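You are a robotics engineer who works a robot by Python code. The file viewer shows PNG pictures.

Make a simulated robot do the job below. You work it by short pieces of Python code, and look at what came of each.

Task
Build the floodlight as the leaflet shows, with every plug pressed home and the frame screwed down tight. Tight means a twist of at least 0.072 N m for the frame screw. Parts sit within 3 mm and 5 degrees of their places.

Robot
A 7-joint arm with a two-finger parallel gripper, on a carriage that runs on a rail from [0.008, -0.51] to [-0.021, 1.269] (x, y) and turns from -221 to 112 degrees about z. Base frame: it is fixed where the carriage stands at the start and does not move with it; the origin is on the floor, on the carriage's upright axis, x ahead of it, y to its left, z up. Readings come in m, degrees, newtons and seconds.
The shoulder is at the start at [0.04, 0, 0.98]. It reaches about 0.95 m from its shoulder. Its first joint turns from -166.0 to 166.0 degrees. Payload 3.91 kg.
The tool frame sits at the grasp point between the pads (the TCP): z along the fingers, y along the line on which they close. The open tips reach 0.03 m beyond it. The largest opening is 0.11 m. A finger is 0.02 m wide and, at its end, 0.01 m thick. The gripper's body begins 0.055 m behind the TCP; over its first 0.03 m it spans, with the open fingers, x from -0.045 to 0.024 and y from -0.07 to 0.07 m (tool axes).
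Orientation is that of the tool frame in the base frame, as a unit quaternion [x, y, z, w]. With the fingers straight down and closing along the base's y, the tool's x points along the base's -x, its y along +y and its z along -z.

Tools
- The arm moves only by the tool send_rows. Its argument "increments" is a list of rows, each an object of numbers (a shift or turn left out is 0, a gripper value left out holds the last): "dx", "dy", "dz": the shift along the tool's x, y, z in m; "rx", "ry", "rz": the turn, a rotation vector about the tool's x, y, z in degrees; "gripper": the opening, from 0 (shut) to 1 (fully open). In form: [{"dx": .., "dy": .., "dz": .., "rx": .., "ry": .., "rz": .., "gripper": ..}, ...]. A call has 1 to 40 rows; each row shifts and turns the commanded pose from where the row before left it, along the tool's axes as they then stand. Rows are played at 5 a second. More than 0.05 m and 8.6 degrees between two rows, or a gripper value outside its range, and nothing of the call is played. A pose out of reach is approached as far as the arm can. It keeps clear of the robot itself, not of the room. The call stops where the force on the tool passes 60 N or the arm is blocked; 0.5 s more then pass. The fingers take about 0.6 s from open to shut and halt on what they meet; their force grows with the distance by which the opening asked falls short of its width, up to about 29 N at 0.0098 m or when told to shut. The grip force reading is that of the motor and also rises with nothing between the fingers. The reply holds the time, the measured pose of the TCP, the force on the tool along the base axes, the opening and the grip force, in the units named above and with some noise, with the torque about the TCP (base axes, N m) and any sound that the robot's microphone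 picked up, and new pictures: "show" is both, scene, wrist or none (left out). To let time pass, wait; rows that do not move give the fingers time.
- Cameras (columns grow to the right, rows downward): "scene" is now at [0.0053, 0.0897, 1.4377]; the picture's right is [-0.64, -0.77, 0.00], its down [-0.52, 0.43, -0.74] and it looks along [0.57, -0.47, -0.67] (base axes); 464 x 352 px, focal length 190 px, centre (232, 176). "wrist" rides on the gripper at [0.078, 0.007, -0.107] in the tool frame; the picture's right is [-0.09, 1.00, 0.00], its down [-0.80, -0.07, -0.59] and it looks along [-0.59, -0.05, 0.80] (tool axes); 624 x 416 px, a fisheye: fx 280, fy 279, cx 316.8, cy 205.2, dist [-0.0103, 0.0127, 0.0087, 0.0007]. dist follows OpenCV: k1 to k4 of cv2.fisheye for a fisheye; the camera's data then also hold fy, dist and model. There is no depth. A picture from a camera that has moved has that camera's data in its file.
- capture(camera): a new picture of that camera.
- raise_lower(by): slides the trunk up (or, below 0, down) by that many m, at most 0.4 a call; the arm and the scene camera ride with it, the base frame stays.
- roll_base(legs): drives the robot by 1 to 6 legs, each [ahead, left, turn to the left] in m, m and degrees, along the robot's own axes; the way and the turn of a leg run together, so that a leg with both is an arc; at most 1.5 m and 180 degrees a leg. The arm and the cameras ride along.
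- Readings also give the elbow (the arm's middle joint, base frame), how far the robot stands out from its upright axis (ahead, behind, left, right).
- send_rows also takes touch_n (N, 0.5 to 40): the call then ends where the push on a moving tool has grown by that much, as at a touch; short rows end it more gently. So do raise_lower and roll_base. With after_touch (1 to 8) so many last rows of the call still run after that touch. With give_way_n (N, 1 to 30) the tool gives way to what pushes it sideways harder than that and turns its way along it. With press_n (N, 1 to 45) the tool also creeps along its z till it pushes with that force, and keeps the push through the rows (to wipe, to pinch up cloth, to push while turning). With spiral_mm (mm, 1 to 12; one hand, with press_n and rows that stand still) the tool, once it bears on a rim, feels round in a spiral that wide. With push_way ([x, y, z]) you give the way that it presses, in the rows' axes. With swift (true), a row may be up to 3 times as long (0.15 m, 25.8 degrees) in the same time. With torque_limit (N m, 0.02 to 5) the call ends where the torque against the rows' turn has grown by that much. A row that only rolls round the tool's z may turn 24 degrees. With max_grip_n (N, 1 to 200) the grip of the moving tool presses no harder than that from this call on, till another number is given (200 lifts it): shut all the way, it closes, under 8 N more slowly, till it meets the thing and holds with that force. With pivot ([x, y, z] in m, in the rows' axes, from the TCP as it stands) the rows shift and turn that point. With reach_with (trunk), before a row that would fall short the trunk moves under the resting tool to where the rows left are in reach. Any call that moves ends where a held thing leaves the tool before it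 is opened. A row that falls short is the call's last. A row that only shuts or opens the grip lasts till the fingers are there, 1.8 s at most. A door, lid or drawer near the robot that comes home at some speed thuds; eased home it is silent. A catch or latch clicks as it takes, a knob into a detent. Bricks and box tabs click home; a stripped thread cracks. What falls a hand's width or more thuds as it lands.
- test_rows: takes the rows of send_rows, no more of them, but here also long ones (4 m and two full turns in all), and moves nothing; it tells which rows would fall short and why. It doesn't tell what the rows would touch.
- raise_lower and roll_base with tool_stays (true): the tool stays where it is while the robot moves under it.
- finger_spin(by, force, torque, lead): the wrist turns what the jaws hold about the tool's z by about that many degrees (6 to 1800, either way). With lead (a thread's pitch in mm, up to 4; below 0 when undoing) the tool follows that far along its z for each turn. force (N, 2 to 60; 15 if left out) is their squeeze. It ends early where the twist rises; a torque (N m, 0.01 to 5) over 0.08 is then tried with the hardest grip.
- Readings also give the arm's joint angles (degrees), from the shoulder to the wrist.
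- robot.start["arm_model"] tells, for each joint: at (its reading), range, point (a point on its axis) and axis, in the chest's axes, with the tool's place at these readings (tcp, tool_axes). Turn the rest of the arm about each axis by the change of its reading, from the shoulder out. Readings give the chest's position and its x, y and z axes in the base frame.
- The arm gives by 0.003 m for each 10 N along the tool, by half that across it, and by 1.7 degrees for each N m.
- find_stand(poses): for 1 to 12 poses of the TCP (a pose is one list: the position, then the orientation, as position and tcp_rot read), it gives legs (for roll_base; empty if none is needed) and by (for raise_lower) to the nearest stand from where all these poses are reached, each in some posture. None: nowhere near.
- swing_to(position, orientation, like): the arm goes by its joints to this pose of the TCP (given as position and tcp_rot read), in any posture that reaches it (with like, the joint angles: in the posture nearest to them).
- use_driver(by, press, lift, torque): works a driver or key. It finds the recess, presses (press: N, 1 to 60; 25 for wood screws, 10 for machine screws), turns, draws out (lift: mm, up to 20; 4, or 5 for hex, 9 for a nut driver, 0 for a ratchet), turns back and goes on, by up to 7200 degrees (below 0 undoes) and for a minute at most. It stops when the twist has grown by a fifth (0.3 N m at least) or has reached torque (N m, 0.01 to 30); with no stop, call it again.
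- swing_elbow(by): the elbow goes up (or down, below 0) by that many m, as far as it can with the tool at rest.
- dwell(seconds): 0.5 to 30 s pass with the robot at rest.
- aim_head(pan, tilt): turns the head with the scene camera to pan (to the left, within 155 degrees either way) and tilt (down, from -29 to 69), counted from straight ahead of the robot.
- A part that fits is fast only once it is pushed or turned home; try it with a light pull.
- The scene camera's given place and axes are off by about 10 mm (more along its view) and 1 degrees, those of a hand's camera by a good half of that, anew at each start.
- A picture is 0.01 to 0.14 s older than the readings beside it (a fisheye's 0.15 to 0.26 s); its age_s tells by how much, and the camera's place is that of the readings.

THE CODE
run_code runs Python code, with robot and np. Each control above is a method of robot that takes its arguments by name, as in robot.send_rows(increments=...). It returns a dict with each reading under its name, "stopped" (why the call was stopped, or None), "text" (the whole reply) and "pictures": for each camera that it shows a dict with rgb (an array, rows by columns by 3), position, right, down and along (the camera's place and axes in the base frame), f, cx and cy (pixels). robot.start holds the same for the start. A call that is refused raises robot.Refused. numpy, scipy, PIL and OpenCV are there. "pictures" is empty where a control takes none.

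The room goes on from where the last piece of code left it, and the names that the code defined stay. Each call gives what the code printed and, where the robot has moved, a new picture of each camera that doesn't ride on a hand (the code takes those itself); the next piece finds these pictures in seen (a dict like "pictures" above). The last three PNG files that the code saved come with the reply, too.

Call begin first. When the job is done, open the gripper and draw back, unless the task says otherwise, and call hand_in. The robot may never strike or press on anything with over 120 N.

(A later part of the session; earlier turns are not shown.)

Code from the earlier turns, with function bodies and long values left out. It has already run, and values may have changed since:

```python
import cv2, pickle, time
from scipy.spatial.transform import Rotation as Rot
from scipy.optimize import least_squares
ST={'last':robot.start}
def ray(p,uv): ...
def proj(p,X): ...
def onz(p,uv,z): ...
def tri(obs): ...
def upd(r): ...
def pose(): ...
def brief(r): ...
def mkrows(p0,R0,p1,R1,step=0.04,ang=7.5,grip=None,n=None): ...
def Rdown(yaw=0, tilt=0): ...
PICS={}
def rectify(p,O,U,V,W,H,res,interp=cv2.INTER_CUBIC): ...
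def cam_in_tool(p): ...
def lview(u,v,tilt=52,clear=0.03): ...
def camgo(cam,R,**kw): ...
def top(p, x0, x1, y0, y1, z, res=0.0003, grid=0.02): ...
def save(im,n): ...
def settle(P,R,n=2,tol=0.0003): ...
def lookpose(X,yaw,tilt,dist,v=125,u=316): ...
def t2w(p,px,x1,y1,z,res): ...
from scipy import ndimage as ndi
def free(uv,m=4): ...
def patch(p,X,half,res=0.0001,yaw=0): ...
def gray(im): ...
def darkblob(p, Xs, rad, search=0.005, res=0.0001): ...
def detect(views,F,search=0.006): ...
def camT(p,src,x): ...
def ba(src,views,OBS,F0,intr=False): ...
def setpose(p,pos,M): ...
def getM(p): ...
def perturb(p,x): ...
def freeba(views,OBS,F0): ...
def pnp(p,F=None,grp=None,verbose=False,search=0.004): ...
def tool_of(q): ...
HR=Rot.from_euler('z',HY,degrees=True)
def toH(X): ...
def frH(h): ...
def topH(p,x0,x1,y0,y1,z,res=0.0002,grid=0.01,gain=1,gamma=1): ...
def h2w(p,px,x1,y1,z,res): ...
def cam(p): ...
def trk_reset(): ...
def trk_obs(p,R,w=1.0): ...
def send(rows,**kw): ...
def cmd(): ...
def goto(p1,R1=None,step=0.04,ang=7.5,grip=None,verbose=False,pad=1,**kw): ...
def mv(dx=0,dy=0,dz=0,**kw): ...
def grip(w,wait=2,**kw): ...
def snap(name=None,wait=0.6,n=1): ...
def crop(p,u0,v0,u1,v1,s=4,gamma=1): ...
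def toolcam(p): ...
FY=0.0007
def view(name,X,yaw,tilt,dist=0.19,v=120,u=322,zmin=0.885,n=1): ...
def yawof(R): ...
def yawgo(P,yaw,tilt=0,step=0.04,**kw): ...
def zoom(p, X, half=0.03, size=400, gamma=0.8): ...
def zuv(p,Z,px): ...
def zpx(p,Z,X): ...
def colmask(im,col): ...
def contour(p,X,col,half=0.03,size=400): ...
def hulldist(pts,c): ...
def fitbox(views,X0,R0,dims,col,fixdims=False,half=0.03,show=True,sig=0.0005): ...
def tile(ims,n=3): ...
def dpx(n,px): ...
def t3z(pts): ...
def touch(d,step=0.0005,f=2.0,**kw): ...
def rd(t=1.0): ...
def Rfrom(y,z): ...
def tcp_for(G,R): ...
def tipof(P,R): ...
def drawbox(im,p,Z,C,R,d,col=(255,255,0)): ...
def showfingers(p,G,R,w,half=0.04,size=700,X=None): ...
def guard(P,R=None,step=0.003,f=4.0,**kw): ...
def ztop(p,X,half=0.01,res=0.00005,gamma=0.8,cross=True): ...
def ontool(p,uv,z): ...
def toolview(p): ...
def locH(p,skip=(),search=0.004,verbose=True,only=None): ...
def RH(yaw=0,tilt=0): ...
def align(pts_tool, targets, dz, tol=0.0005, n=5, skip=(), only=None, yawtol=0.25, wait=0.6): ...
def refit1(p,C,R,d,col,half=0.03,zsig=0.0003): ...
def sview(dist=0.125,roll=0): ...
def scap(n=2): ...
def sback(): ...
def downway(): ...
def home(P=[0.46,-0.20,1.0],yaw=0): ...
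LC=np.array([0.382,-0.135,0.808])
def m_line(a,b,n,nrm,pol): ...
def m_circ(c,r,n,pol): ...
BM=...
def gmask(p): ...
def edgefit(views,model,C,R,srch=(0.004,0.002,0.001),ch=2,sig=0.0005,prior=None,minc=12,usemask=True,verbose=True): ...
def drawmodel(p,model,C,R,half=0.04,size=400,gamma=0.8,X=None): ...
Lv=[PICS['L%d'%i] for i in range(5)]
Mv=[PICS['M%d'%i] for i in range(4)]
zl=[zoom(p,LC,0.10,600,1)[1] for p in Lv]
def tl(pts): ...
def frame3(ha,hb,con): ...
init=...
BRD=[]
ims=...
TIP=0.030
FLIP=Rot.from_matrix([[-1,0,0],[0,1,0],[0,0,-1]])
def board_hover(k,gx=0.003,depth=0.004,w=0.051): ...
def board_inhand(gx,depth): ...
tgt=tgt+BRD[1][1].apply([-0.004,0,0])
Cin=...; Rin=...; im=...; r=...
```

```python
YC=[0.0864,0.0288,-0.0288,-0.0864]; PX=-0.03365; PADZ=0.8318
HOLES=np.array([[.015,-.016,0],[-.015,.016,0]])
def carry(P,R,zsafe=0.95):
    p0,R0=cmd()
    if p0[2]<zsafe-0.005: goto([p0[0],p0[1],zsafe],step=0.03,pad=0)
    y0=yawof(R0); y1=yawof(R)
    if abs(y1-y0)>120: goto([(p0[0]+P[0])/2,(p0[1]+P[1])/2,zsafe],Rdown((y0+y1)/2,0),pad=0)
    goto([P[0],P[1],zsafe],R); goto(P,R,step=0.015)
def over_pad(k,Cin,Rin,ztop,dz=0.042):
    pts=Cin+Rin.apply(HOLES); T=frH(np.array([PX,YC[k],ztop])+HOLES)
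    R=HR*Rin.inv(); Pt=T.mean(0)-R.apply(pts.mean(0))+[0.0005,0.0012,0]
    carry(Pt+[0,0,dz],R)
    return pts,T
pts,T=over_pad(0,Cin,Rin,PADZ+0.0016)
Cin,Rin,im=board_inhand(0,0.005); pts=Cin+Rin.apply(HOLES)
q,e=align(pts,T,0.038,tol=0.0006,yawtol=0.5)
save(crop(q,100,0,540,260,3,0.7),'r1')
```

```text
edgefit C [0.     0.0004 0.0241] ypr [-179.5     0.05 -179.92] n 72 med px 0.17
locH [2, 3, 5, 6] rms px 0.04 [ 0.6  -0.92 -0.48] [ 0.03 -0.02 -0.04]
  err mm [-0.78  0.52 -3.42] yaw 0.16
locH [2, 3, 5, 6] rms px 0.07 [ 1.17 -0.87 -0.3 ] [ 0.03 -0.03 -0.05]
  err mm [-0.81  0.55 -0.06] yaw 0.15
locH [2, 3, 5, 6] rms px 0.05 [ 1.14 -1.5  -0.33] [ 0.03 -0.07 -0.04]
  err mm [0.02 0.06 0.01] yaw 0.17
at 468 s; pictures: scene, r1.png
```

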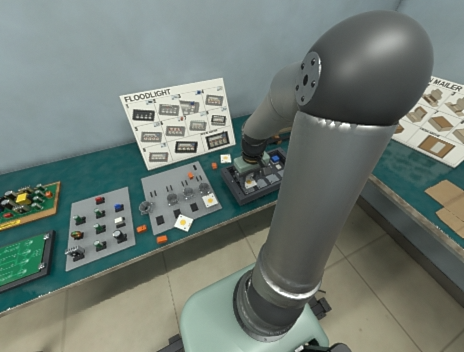

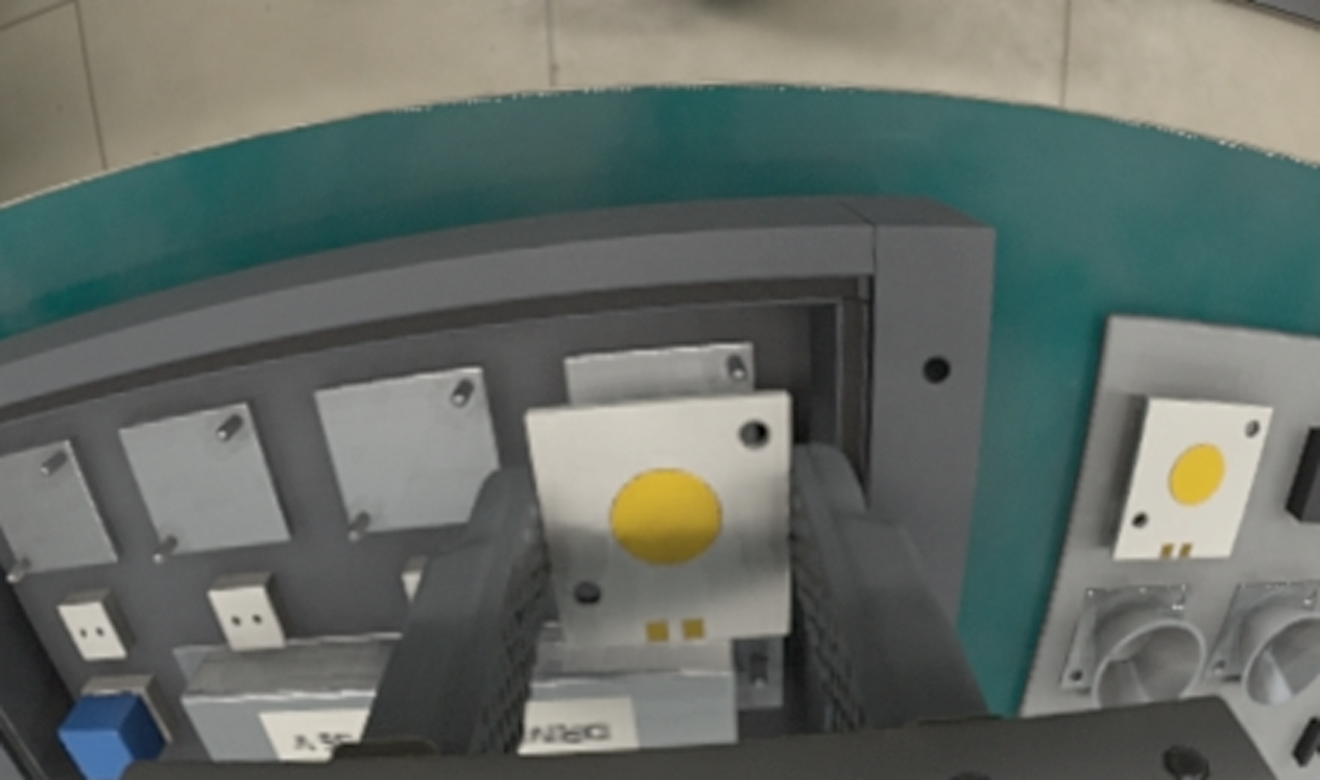

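```python
r=guard(cmd()[0]-[0,0,0.0235],step=0.002,f=3)
if not r['stopped']:
    q,e=align(pts,T,0.0145,tol=0.0005,yawtol=0.5)
    save(crop(q,200,80,440,240,5,0.7),'r0')
    r=touch([0,0,-0.0125],step=0.0007,f=3); brief(r); print(rd(0.6))
    p=snap('h'); q=locH(p); P,R=q['tool']; print((toH(P+R.apply(pts))-toH(T))*1000)
    save(crop(q,200,80,440,240,5,0.7),'r1')
```

```text
locH [0, 2, 3, 5, 6] rms px 0.08 [ 0.8  -1.26 -0.32] [ 0.03 -0.08 -0.06]
  err mm [ 1.6  -0.11  0.22] yaw 0.18
locH [0, 2, 3, 5, 6] rms px 0.06 [-0.05 -1.7   0.02] [ 0.04 -0.06 -0.04]
  err mm [ 0.73  0.37 -0.83] yaw 0.17
locH [0, 2, 3, 5, 6] rms px 0.10 [ 0.5  -1.06 -0.53] [ 0.08 -0.07 -0.06]
  err mm [-1.3  -0.33  0.82] yaw 0.15
locH [0, 2, 3, 5, 6] rms px 0.08 [ 1.09 -1.28 -0.36] [ 0.05 -0.04 -0.08]
  err mm [ 0.11  0.   -0.03] yaw 0.17
t 479.1 pos [0.3864, -0.3418, 0.8605] q [-0.032, 0.999, -0.004, -0.003] F [1.9, -1.1, -0.1] M [-0.02, -0.01, 0.02] w 0.0431 gf 16.9 stop: None
  >> joints allow a turn about the tool's z of: [260.0, -210.0]
(array([ 0.3864, -0.3417,  0.8605]), array([ 1.38, -0.37,  0.23]), array([-0.01, -0.08,  0.05]))
locH [0, 5, 6] rms px 0.10 [ 0.66 -0.75 -0.23] [-0.08 -0.11 -0.05]
[[-0.1482  0.6276  2.6536]
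 [-0.0714  0.6992  2.5203]]
at 480 s; pictures: scene, r0.png, r1.png
```

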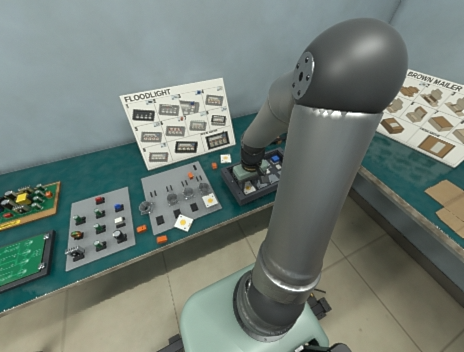

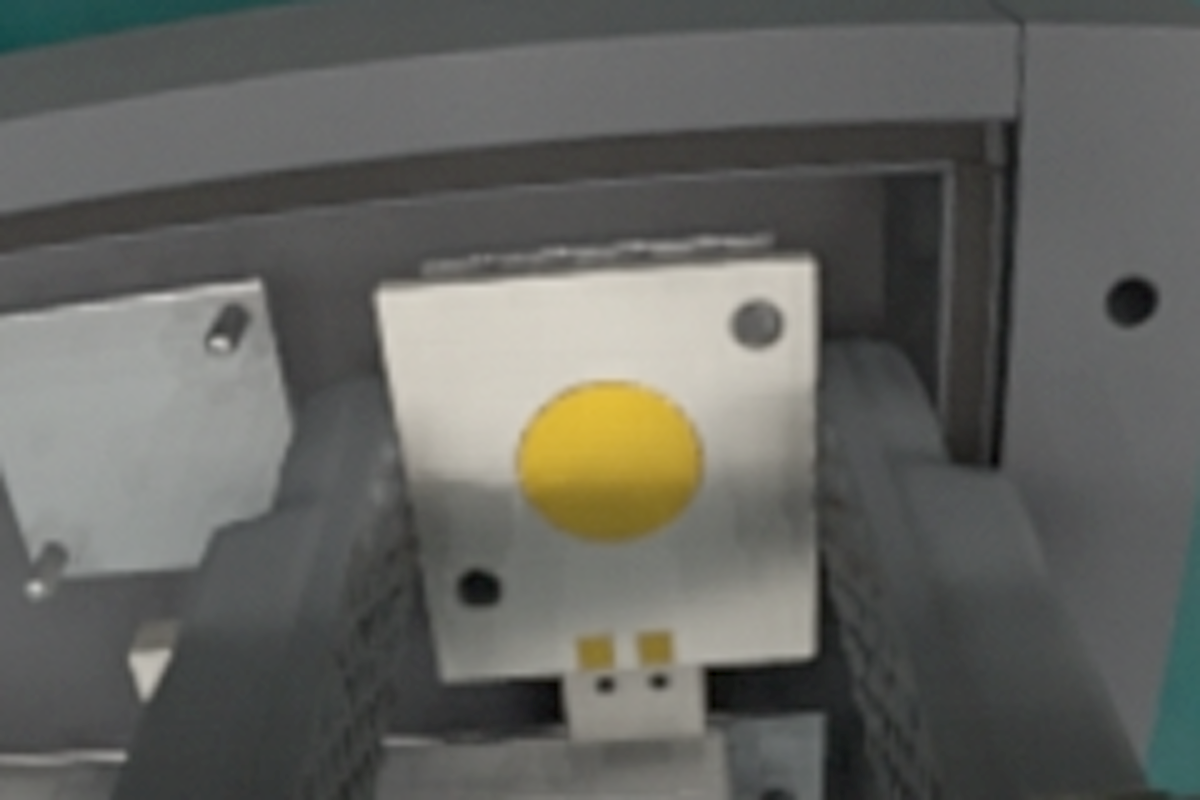

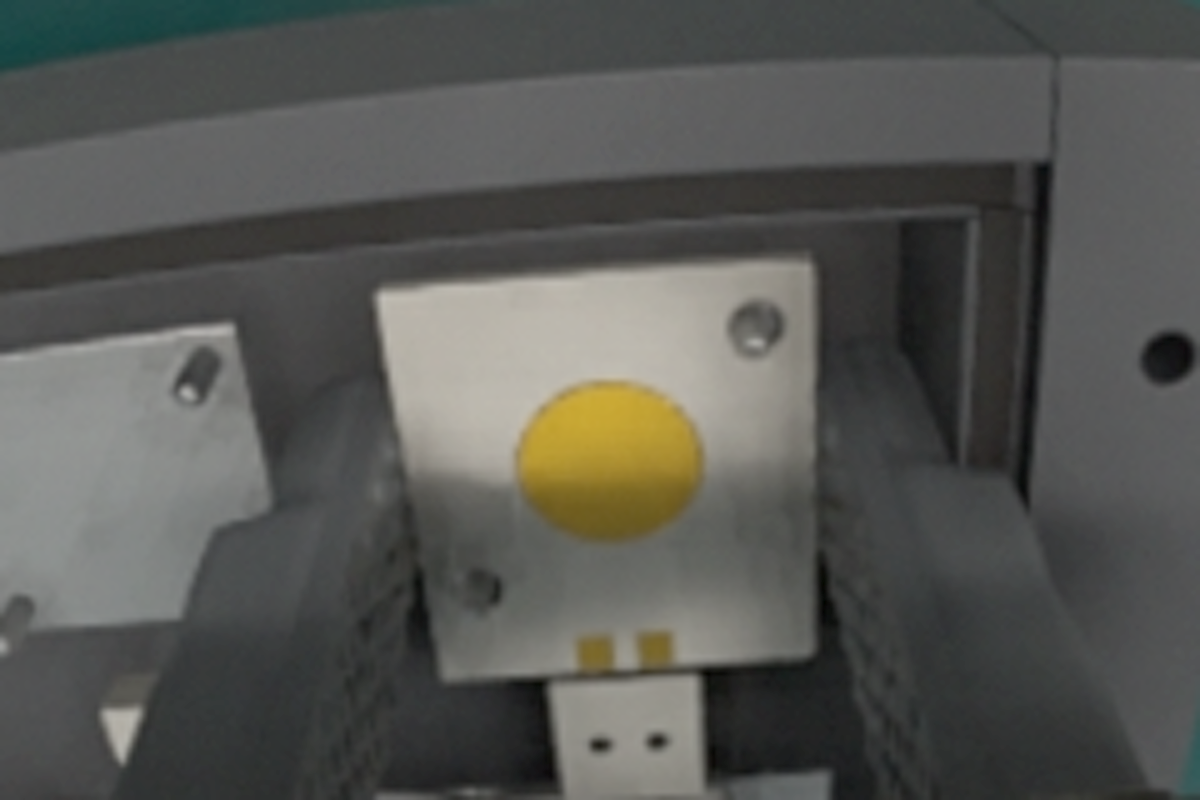

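```python
def release(w,side=0,dz=-0.001):
    p0,R0=cmd(); d=HR.apply([0,side,dz])
    rows=mkrows(p0,R0,p0+d,R0,n=1,grip=w/0.11)+[{}]*3
    r=send(rows); brief(r)
    r=guard(cmd()[0]+[0,0,0.036],step=0.004,f=4); mv(dz=0.03,step=0.015)
release(0.047,-0.0012)
p=snap('h'); q=locH(p); C,R,off=edgefit([q],BM,frH([PX,YC[0],PADZ+0.0016]),HR,srch=(0.002,0.001),sig=1e-6); print(toH(C)*1000)
save(crop(q,100,0,540,260,3,0.7),'r1')
```

```text
t 481.1 pos [0.3868, -0.3428, 0.8601] q [-0.033, 0.999, -0.003, -0.003] F [0.6, 0.0, 1.5] M [0.1, -0.03, -0.03] w 0.0472 gf 0.2 stop: None
  >> mean force: [0.62, 0.36, 1.4]
  >> joints allow a turn about the tool's z of: [260.0, -210.0]
locH [0, 2, 3, 5, 6] rms px 0.08 [ 0.27 -2.7  -0.33] [ 0.   -0.04  0.17]
edgefit C [ 0.387  -0.3445  0.8346] ypr [ 3.25  0.86 -0.29] n 91 med px 0.11
[-34.168   85.5393 834.5794]
at 485 s; pictures: scene, r1.png
```

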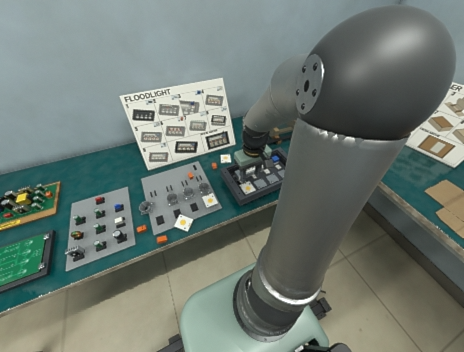

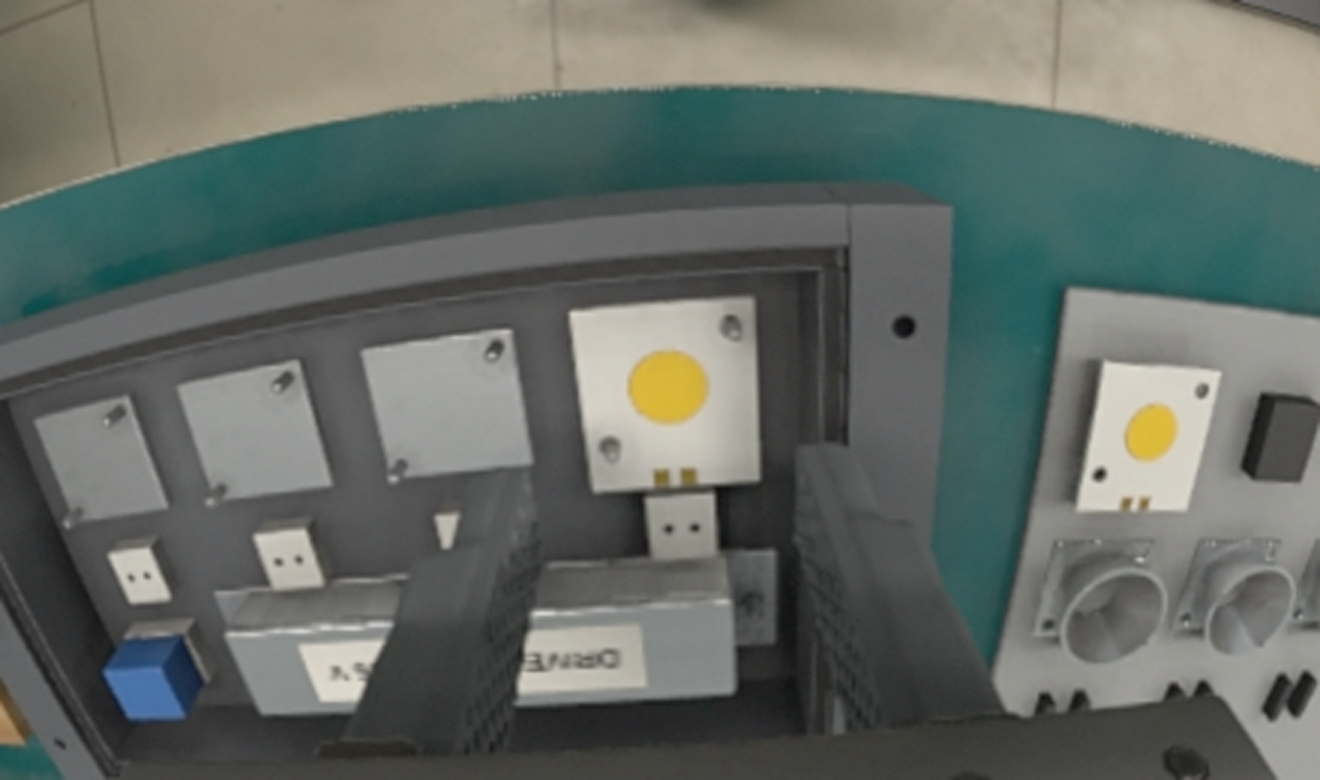

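```python
mv(dz=0.03)
tgt,Rg,im=board_hover(0,gx=0.002,depth=0.0035,w=0.053); save(im,'r0')
goto(tgt+[0,0,0.012],step=0.006)
r=guard(tgt,step=0.001,f=3)
if not r['stopped']:
    r=grip(0.0,wait=3,max_grip_n=12); brief(r)
    mv(dz=0.01,step=0.002); r=grip(0.0,wait=1,max_grip_n=20); mv(dz=0.05,step=0.015)
    Cin,Rin,im=board_inhand(-0.002,0.004); print((FLIP*Rin).as_euler('ZYX',degrees=True)); save(im,'r1')
```

```text
edgefit C [ 0.4014 -0.1924  0.8164] ypr [ 1.66  0.19 -0.15] n 89 med px 0.11
shift [ 1.2688 -0.3615 -0.3407]
t 494.5 pos [0.403, -0.1926, 0.8428] q [-0.01, 1.0, -0.003, 0.0] F [0.1, -0.1, 0.3] M [0.01, 0.01, -0.03] w 0.0433 gf 10.4 stop: None
  >> mean force: [0.03, -0.14, -0.04]
  >> joints allow a turn about the tool's z of: [230.0, -240.0]
edgefit C [0.0012 0.0004 0.0269] ypr [-179.16    0.28  178.93] n 70 med px 0.18
[-0.8366 -0.2788 -1.0715]
at 498 s; pictures: scene, r0.png, r1.png
```

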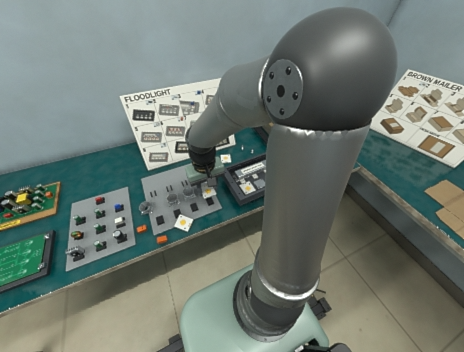

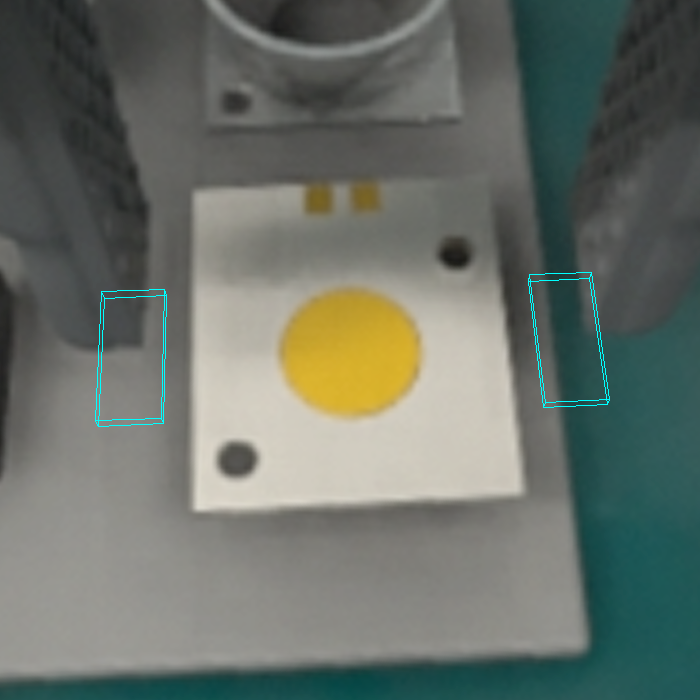

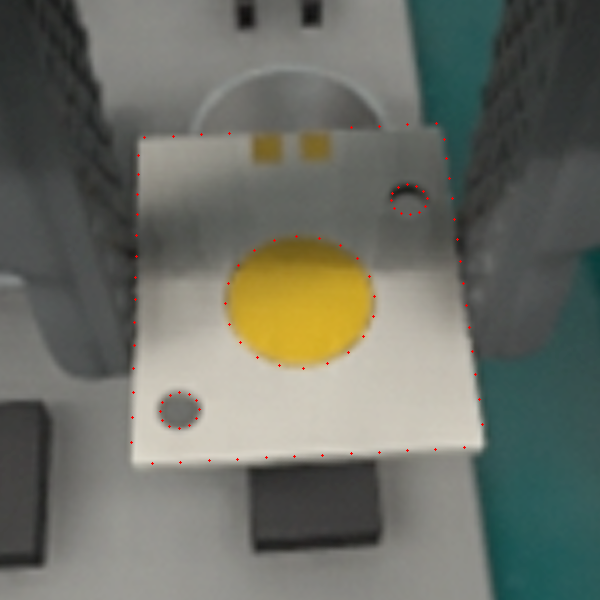

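```python
def refit_in(Cin,Rin,model=BM,prior=(.002,.001,.0007,1,1,1.5),**kw):
    p=snap('in'); tc=toolcam(p)
    C,R,off=edgefit([tc],model,Cin,Rin,srch=(0.002,0.001),sig=1e-6,prior=prior,**kw); return C,R
def place_board(k,Cin,Rin,stop=0.002):
    pts,T=over_pad(k,Cin,Rin,PADZ+0.0016)
    Cin,Rin=refit_in(Cin,Rin); pts=Cin+Rin.apply(HOLES)
    q,e=align(pts,T,0.038,tol=0.0007,yawtol=0.5)
    r=guard(cmd()[0]-[0,0,0.0235],step=0.002,f=3)
    if r['stopped']: return None
    q,e=align(pts,T,0.0145,tol=0.0005,yawtol=0.5)
    r=touch([0,0,-0.0145+e[2]+stop],step=0.0007,f=3); brief(r); print(rd(0.6))
    p=snap('h'); q=locH(p); P,R=q['tool']; print((toH(P+R.apply(pts))-toH(T))*1000)
    save(crop(q,200,80,440,240,5,0.7),'r1'); return pts,T
out=place_board(3,Cin,FLIP.inv())
```

```text
edgefit C [0.0012 0.0004 0.0269] ypr [-179.26   -0.19  179.78] n 77 med px 0.16
locH [0, 1, 5, 6, 7] rms px 0.04 [-0.45 -1.24  0.22] [ 0.09 -0.04  0.12]
  err mm [-0.43  0.1  -3.45] yaw 0.54
locH [0, 1, 5, 6] rms px 0.03 [-0.82 -0.95  0.25] [ 0.02 -0.    0.11]
  err mm [ 0.47 -0.36  0.29] yaw 0.04
locH [0, 1, 3, 5] rms px 0.04 [-0.4  -0.89  0.05] [-0.   -0.    0.08]
  err mm [-0.16  0.34  0.58] yaw 0.05
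t 512.3 pos [0.399, -0.5148, 0.8626] q [-0.034, 0.999, 0.001, -0.001] F [-0.3, -0.6, 0.3] M [-0.04, 0.01, 0.02] w 0.043 gf 16.8 stop: None
  >> joints allow a turn about the tool's z of: [270.0, -180.0]
(array([ 0.3988, -0.5151,  0.8631]), array([-0.28, -0.24, -0.67]), array([ 0.04, -0.04,  0.  ]))
locH [0, 1, 3, 5] rms px 0.04 [-1.08 -0.95  0.45] [ 0.02 -0.03  0.09]
[[-0.1077  0.3057  3.3683]
 [-0.0829  0.3287  3.4702]]
at 513 s; pictures: scene, r1.png
```

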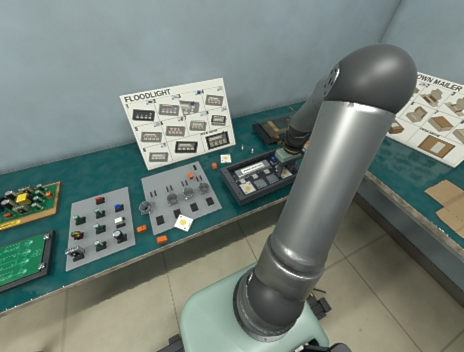

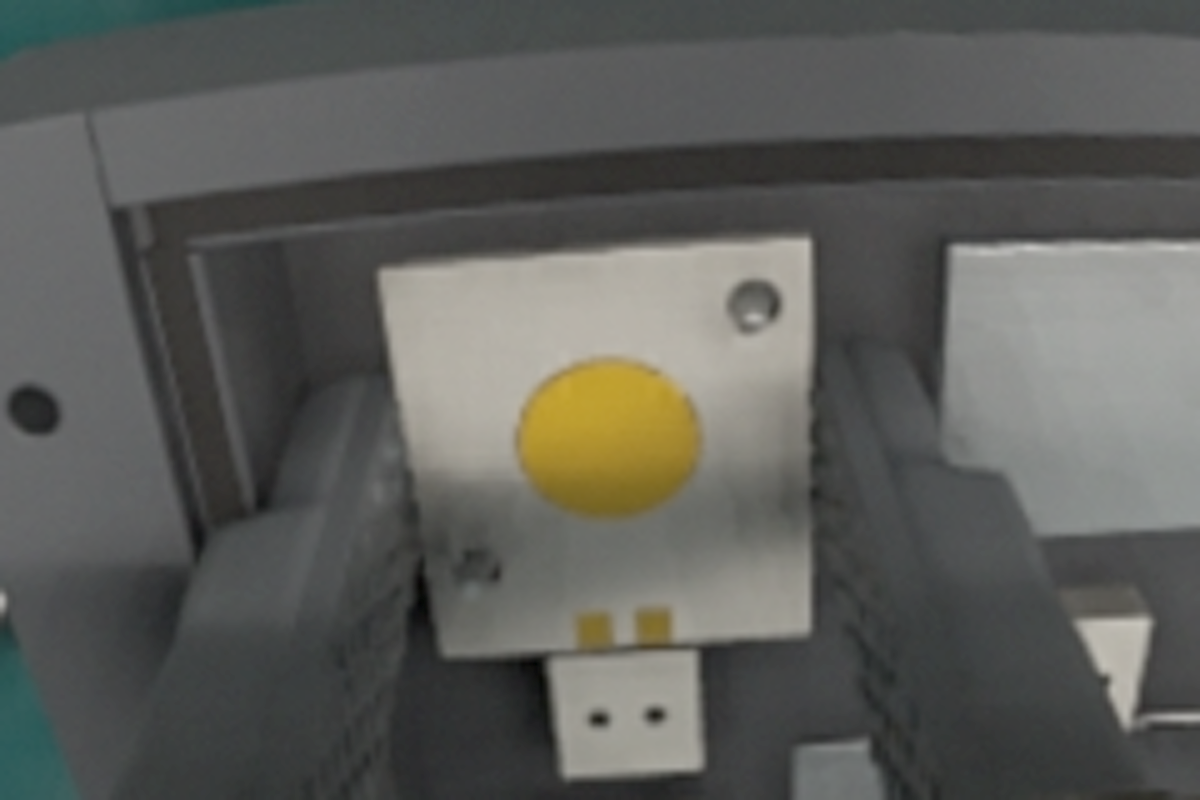

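```python
release(0.047,0.0005,-0.0015)
p=snap('h'); q=locH(p); C,R,off=edgefit([q],BM,frH([PX,YC[3],PADZ+0.0016]),HR,srch=(0.002,0.001),sig=1e-6); print(toH(C)*1000)
save(crop(q,100,0,540,260,3,0.7),'r1')
mv(dz=0.03); goto([0.40,-0.25,0.96],Rdown(-50,0))
tgt,Rg,im=board_hover(2,gx=-0.004,depth=0.0025,w=0.052); save(im,'r0'); print(ST['last']['joint angles'])
```

```text
t 514.3 pos [0.3993, -0.5144, 0.8617] q [-0.033, 0.999, 0.001, -0.001] F [0.2, 1.6, 0.9] M [-0.04, -0.01, 0.0] w 0.0467 gf 0.1 stop: None
  >> mean force: [-0.15, 1.85, 1.24]
  >> joints allow a turn about the tool's z of: [270.0, -180.0]
locH [0, 1, 3, 5, 6, 7] rms px 0.07 [-0.34 -1.02 -0.25] [ 0.04 -0.03  0.11]
edgefit C [ 0.3972 -0.5156  0.8344] ypr [ 2.97  0.43 -0.57] n 91 med px 0.10
[-33.7091 -85.8421 834.376 ]
edgefit C [ 0.3573 -0.078   0.8097] ypr [-131.76    9.61    9.96] n 85 med px 0.13
shift [-1.2241 -0.7708 -0.426 ]
[-47.0, 6.9, -20.1, 143.9, -13.0, 17.7, 173.5]
at 527 s; pictures: scene, r1.png, r0.png
```

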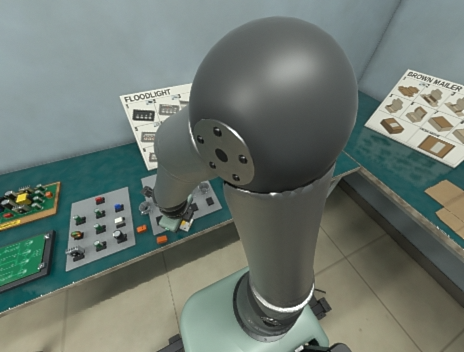

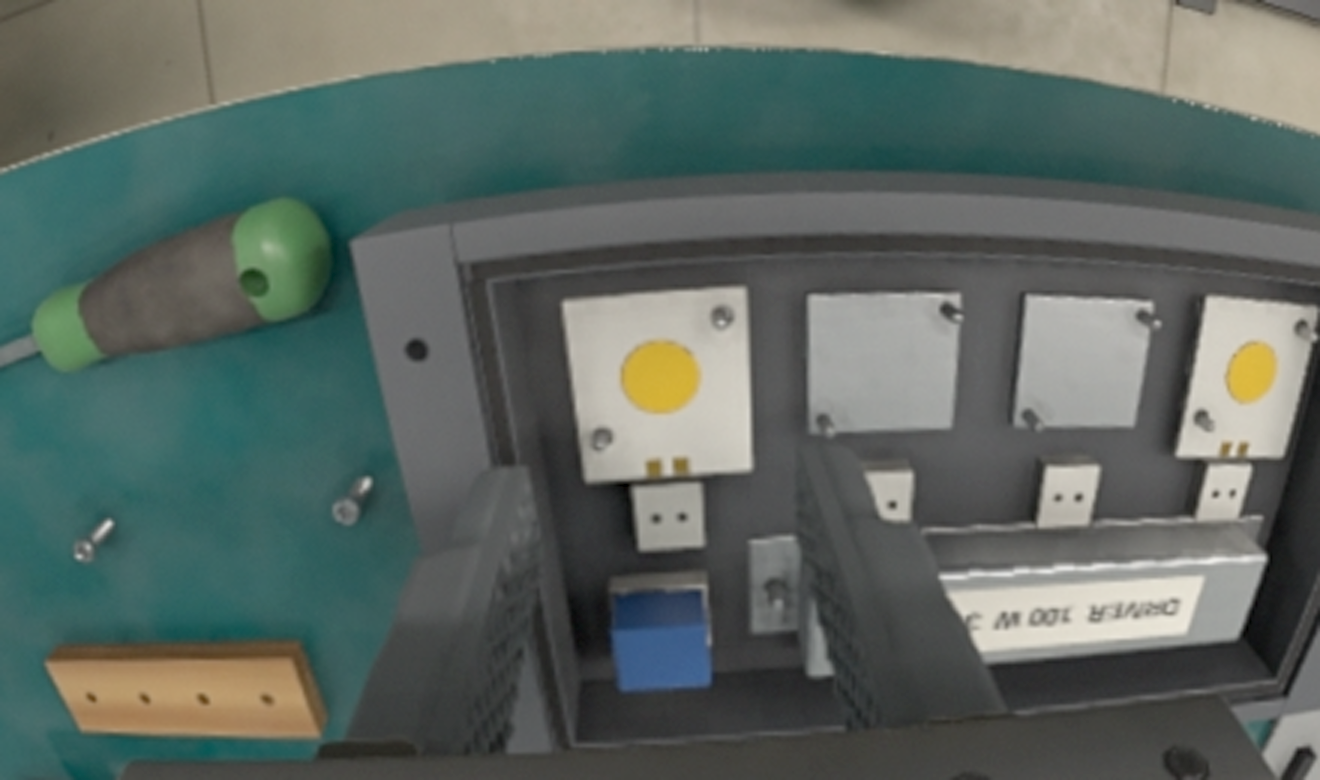

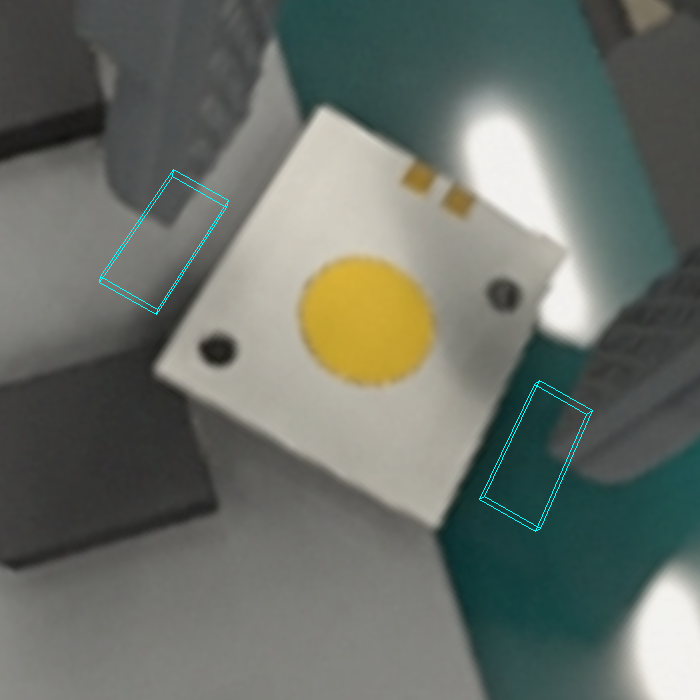

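```python
goto(tgt-Rg.apply([0,0,0.010]),step=0.006)
r=guard(tgt,step=0.0007,f=3); brief(r)
p=snap('g'); C,R,off=edgefit([toolcam(p)],BM,[-0.004,FY,TIP-0.0025],FLIP.inv(),srch=(0.003,0.001,0.001),sig=1e-6,prior=[.003,.002,.002,1,1,1])
save(crop(p,200,80,440,240,5,0.8),'r0')
```

```text
TOUCH: stopped in row 15: the force on the tool changed by as much as was asked; the commanded pose now lies on the row's line, as far along as the tool got [0.3533, -0.0749, 0.8372] [0.3, -0.6, 0.0]
t 532.0 pos [0.3533, -0.0749, 0.8372] q [0.91, 0.397, 0.112, 0.046] F [0.3, -0.6, 0.0] M [-0.02, 0.0, -0.02] w 0.0522 gf 0.1 stop: stopped in row 15: the force on the tool changed by as much as was asked; the commanded pose now lies on the row's line, as far along as the tool got
  >> joints allow a turn about the tool's z of: [80.0, -360.0]
  >> stopped in row 15: the force on the tool changed by as much as was asked; the commanded pose now lies on the row's line, as far along as the tool got
edgefit C [-0.0044  0.001   0.0281] ypr [179.89   0.24 179.62] n 92 med px 0.17
at 533 s; pictures: scene, r0.png
```

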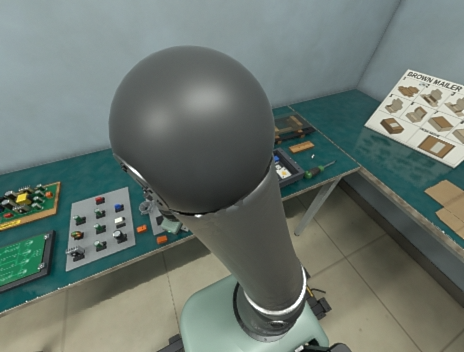

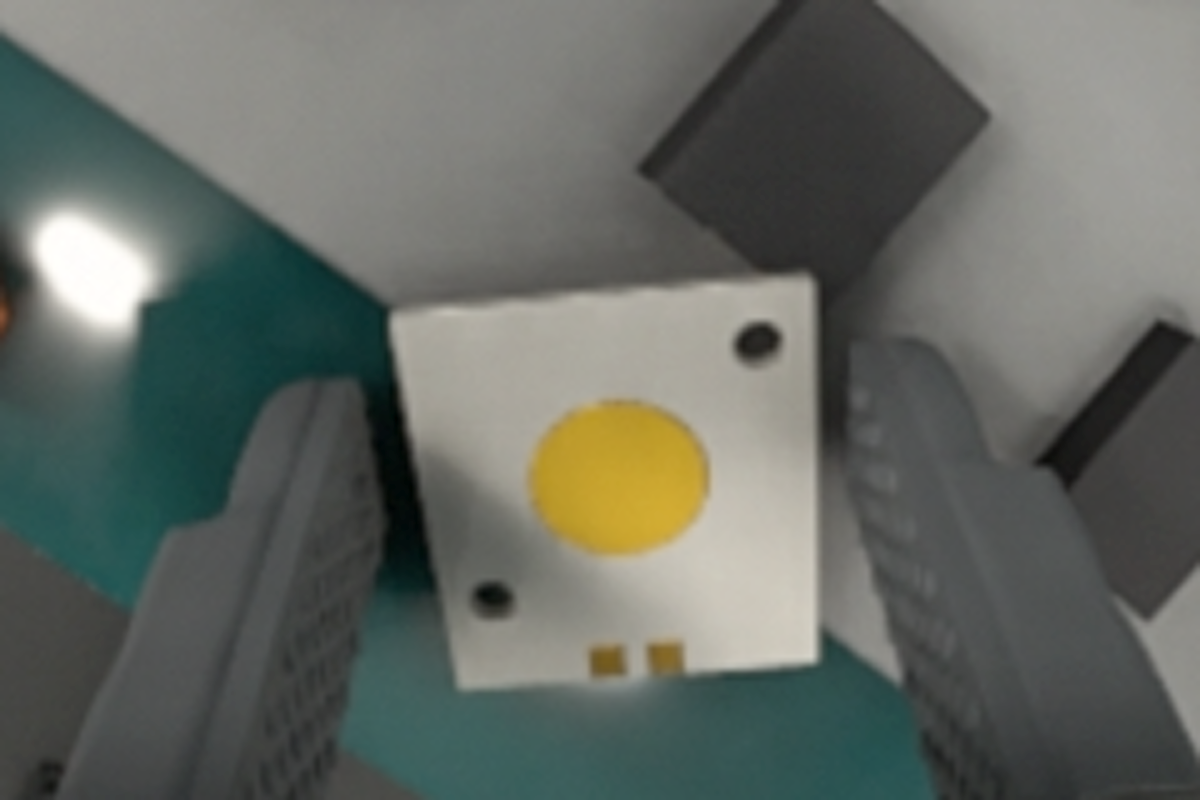

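```python
grip(0.047); send([{'dz':0.0008},{}]); print(rd(0.5))
r=grip(0.0,wait=3,max_grip_n=12); brief(r)
mv(dz=0.008,step=0.002); brief(ST['last'])
Cin,Rin,im=board_inhand(-0.004,0.002); print((FLIP*Rin).as_euler('ZYX',degrees=True)); save(im,'r1')
```

```text
(array([ 0.3533, -0.0748,  0.8368]), array([-0.21,  0.17,  0.43]), array([-0.05,  0.01, -0.01]))
t 536.5 pos [0.3533, -0.0748, 0.8367] q [0.91, 0.397, 0.112, 0.046] F [-0.8, -0.5, 0.5] M [0.02, -0.01, 0.0] w 0.0437 gf 10.6 stop: None
  >> mean force: [0.0, -0.03, -0.05]
  >> joints allow a turn about the tool's z of: [80.0, -360.0]
t 537.6 pos [0.3536, -0.074, 0.8443] q [0.91, 0.397, 0.112, 0.046] F [-0.9, -0.3, -0.7] M [0.02, -0.02, -0.02] w 0.0437 gf 10.3 stop: None
  >> joints allow a turn about the tool's z of: [80.0, -360.0]
edgefit C [-0.0045  0.0004  0.0278] ypr [-179.78    0.25  178.36] n 74 med px 0.15
[-0.219  -0.2503 -1.6415]
at 538 s; pictures: scene, r1.png
```

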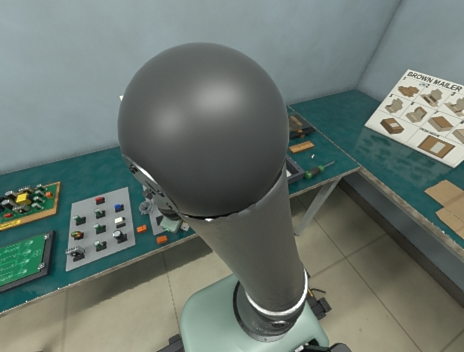

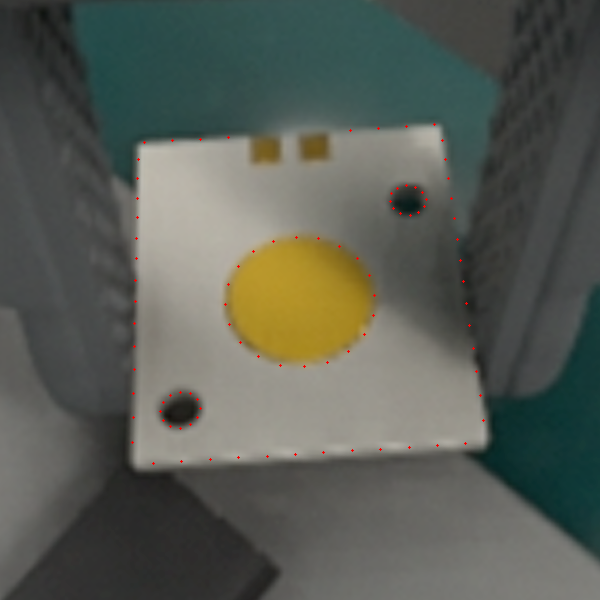

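```python
mv(dz=0.05,step=0.01)
goto([0.40,-0.15,0.95],Rdown(-70,0),step=0.02,ang=5)
out=place_board(1,Cin,FLIP.inv()); print(ST['last']['joint angles'])
```

```text
edgefit C [-0.0044  0.0004  0.0273] ypr [-179.78   -0.4   178.47] n 75 med px 0.13
locH [3, 5, 6] rms px 0.04 [ 1.15 -2.41 -0.14] [-0.05  0.02 -0.  ]
  err mm [-2.11  1.78 -4.27] yaw 0.35
locH [3, 5, 6] rms px 0.03 [ 0.76 -2.25  0.15] [-0.01  0.02  0.06]
  err mm [ 0.15 -0.65 -1.48] yaw -0.15
locH [1, 3, 5, 6] rms px 0.05 [ 0.25 -1.63  0.34] [-0.02 -0.02  0.01]
  err mm [ 1.25 -0.48 -0.68] yaw -0.12
locH [1, 3, 5, 6] rms px 0.05 [ 0.21 -1.05 -0.17] [-0.06  0.02  0.01]
  err mm [-0.09 -0.99  0.42] yaw -0.11
locH [1, 3, 5, 6] rms px 0.05 [-0.12 -1.29 -0.23] [-0.02  0.02  0.01]
  err mm [ 0.35 -0.04 -0.57] yaw -0.11
t 558.7 pos [0.3874, -0.4004, 0.8626] q [-0.031, 1.0, -0.003, 0.0] F [0.4, -0.1, -0.9] M [-0.02, 0.0, 0.03] w 0.0437 gf 10.3 stop: None
  >> joints allow a turn about the tool's z of: [270.0, -200.0]
(array([ 0.3875, -0.4003,  0.8628]), array([ 0.  , -0.37, -0.05]), array([ 0.  , -0.02, -0.01]))
locH [1, 5, 6] rms px 0.03 [ 0.08 -1.74 -0.04] [0.03 0.01 0.04]
[[ 0.8569 -0.4997  2.136 ]
 [ 0.7928 -0.5689  1.3785]]
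[-11.6, 22.7, -46.9, 127.1, 25.6, 39.7, -55.4]
at 560 s; pictures: scene, r1.png
```

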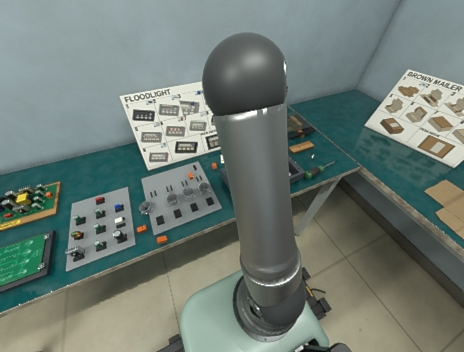

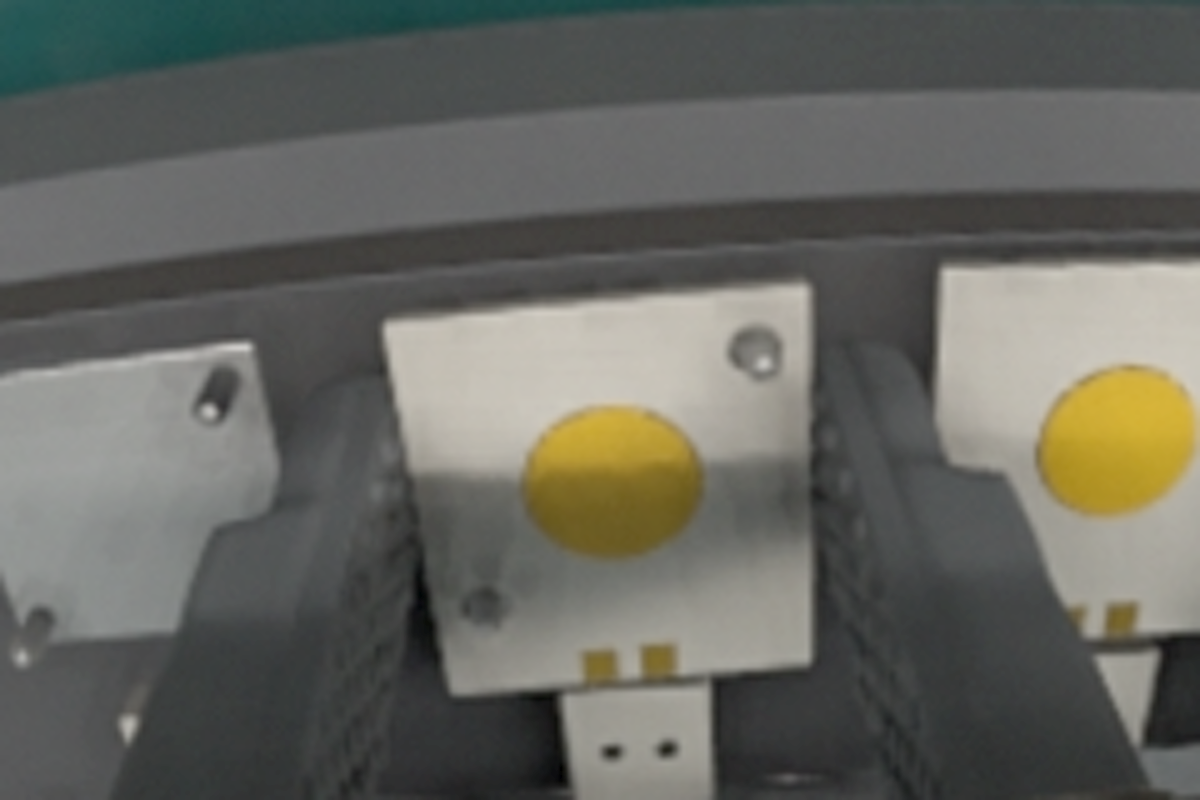

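```python
release(0.048,0.0003,-0.0005)
p=snap('h'); q=locH(p); C,R,off=edgefit([q],BM,frH([PX,YC[1],PADZ+0.0016]),HR,srch=(0.002,0.001),sig=1e-6); print(toH(C)*1000)
mv(dz=0.04); home([0.52,-0.33,0.98],-18)
C,R=BRD[3]; R=Rot.from_euler('z',161.6,degrees=True); Rg=Rdown(-18.4,0); w=0.053
G=C+R.apply([0.003,0,-0.0017]); grip(w); carry(tcp_for(G,Rg)+[0,0,0.02],Rg)
p=snap('pre'); C2,R2,off=edgefit([p],BM,C,R,srch=(0.003,0.001),sig=1e-6,prior=[.003,.003,.0005,.3,.3,1]); print((C2-C)*1000)
G=C2+R.apply([0.003,0,-0.0017]); tgt=cmd()[0]+(tcp_for(G,Rg)-p['tool'][0])
goto(tgt+[0,0,0.005],step=0.005)
r=touch([0,0,-0.009],f=3); brief(r); print(rd(0.5))
RinN=FLIP.inv()*Rot.from_euler('z',180,degrees=True)
p=snap('g'); C,R,off=edgefit([toolcam(p)],BM,[-0.003,FY,TIP-0.0017],RinN,srch=(0.003,0.001,0.001),sig=1e-6,prior=[.003,.002,.002,1,1,1])
save(crop(p,200,80,440,240,5,0.8),'r0')
```

```text
t 561.3 pos [0.3871, -0.3996, 0.8616] q [-0.031, 1.0, 0.0, 0.001] F [0.8, 0.5, 0.3] M [0.01, 0.01, -0.01] w 0.0483 gf 0.0 stop: None
  >> mean force: [-0.32, -0.06, -0.02]
  >> joints allow a turn about the tool's z of: [270.0, -200.0]
locH [1, 3, 5, 6, 7] rms px 0.05 [ 0.29 -1.09 -0.35] [ 0.08 -0.11  0.05]
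edgefit C [ 0.3914 -0.4017  0.8339] ypr [3.23 0.69 0.15] n 91 med px 0.09
[-33.0167  28.2088 833.8697]
[12.9, 18.6, -2.1, 100.9, 0.8, 60.5, 4.0] [0.52, -0.3306, 0.9804] None
edgefit C [ 0.6045 -0.3398  0.8012] ypr [161.77   0.03  -0.02] n 92 med px 0.11
[ 0.5833 -0.1315 -0.5405]
t 577.0 pos [0.604, -0.3413, 0.8298] q [0.16, 0.987, 0.0, -0.001] F [-0.9, 0.3, 0.3] M [0.03, 0.02, -0.02] w 0.0534 gf 0.0 stop: stopped in row 14: the force on the tool changed by as much as was asked; the commanded pose now lies on the row's line, as far along as the tool got
  >> joints allow a turn about the tool's z of: [210.0, -220.0]
  >> stopped in row 14: the force on the tool changed by as much as was asked; the commanded pose now lies on the row's line, as far along as the tool got
(array([ 0.6041, -0.3413,  0.8298]), array([ 0.17, -0.19,  0.26]), array([-0.01, -0.01,  0.  ]))
edgefit C [-0.0003  0.0011  0.0292] ypr [  -0.06   -0.16 -179.5 ] n 92 med px 0.10
at 578 s; pictures: scene, r0.png
```

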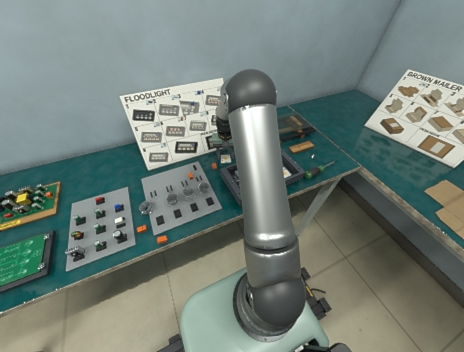

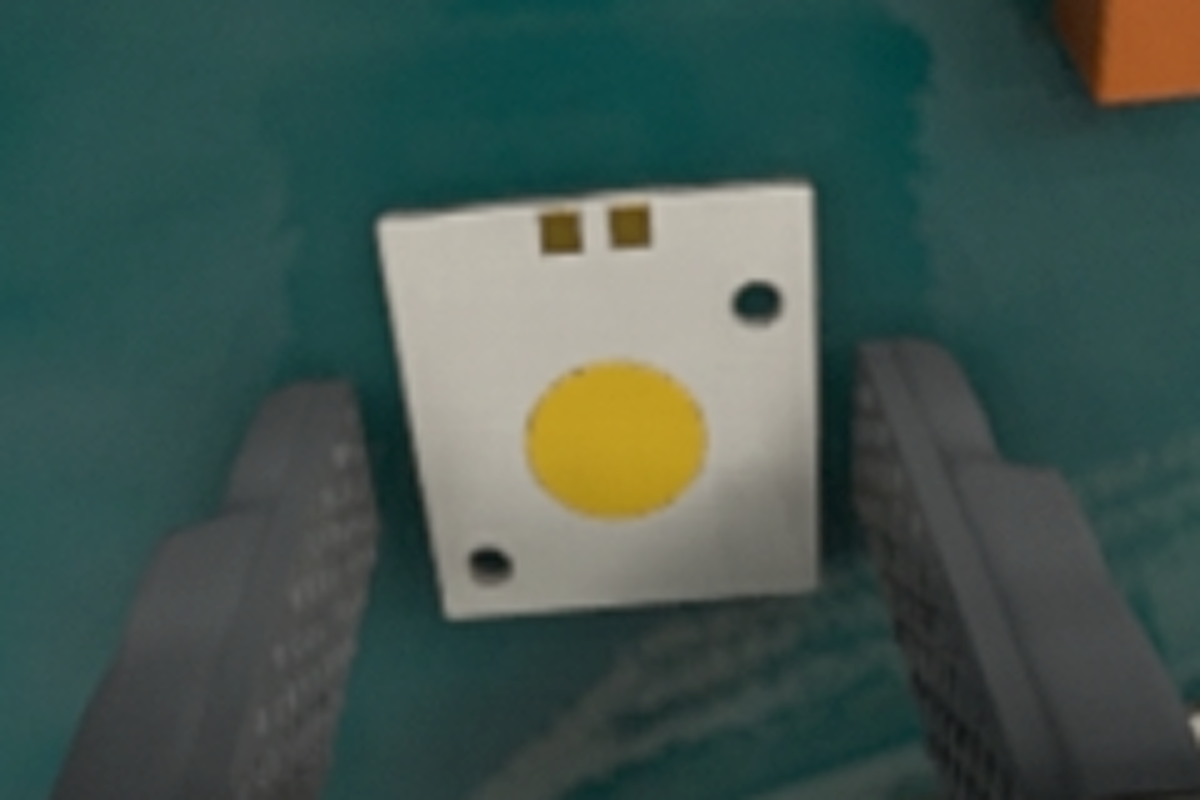

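```python
def rest_on(fmin=0.8,step=0.0004,n=8):
    for i in range(n):
        P,F,M=rd(0.6)
        if F[2]>fmin: break
        mv(dz=-step)
    print('rest',i,P,F)
grip(0.048); rest_on()
r=grip(0.0,wait=3,max_grip_n=12); brief(r)
mv(dz=0.008,step=0.002); brief(ST['last'])
Cin,Rin=refit_in(np.array([-0.0003,0.0005,0.0285]),RinN,prior=[.003,.002,.003,2,2,2])
save(crop(PICS['in'],200,80,440,240,5,0.8),'r0')
```

```text
rest 3 [ 0.6026 -0.3421  0.8297] [-1.35 -1.81  2.52]
t 584.6 pos [0.6033, -0.3405, 0.8293] q [0.16, 0.987, 0.0, 0.0] F [0.1, -1.0, 2.0] M [-0.04, 0.01, 0.01] w 0.0434 gf 10.1 stop: None
  >> mean force: [-0.26, -0.55, 2.6]
  >> joints allow a turn about the tool's z of: [210.0, -220.0]
t 585.8 pos [0.6041, -0.3416, 0.8364] q [0.16, 0.987, 0.001, 0.0] F [-0.6, 0.3, 0.2] M [0.03, 0.0, 0.01] w 0.0434 gf 10.0 stop: None
  >> joints allow a turn about the tool's z of: [210.0, -220.0]
edgefit C [0.0002 0.0004 0.0287] ypr [  0.66   0.15 179.84] n 77 med px 0.13
at 586 s; pictures: scene, r0.png
```

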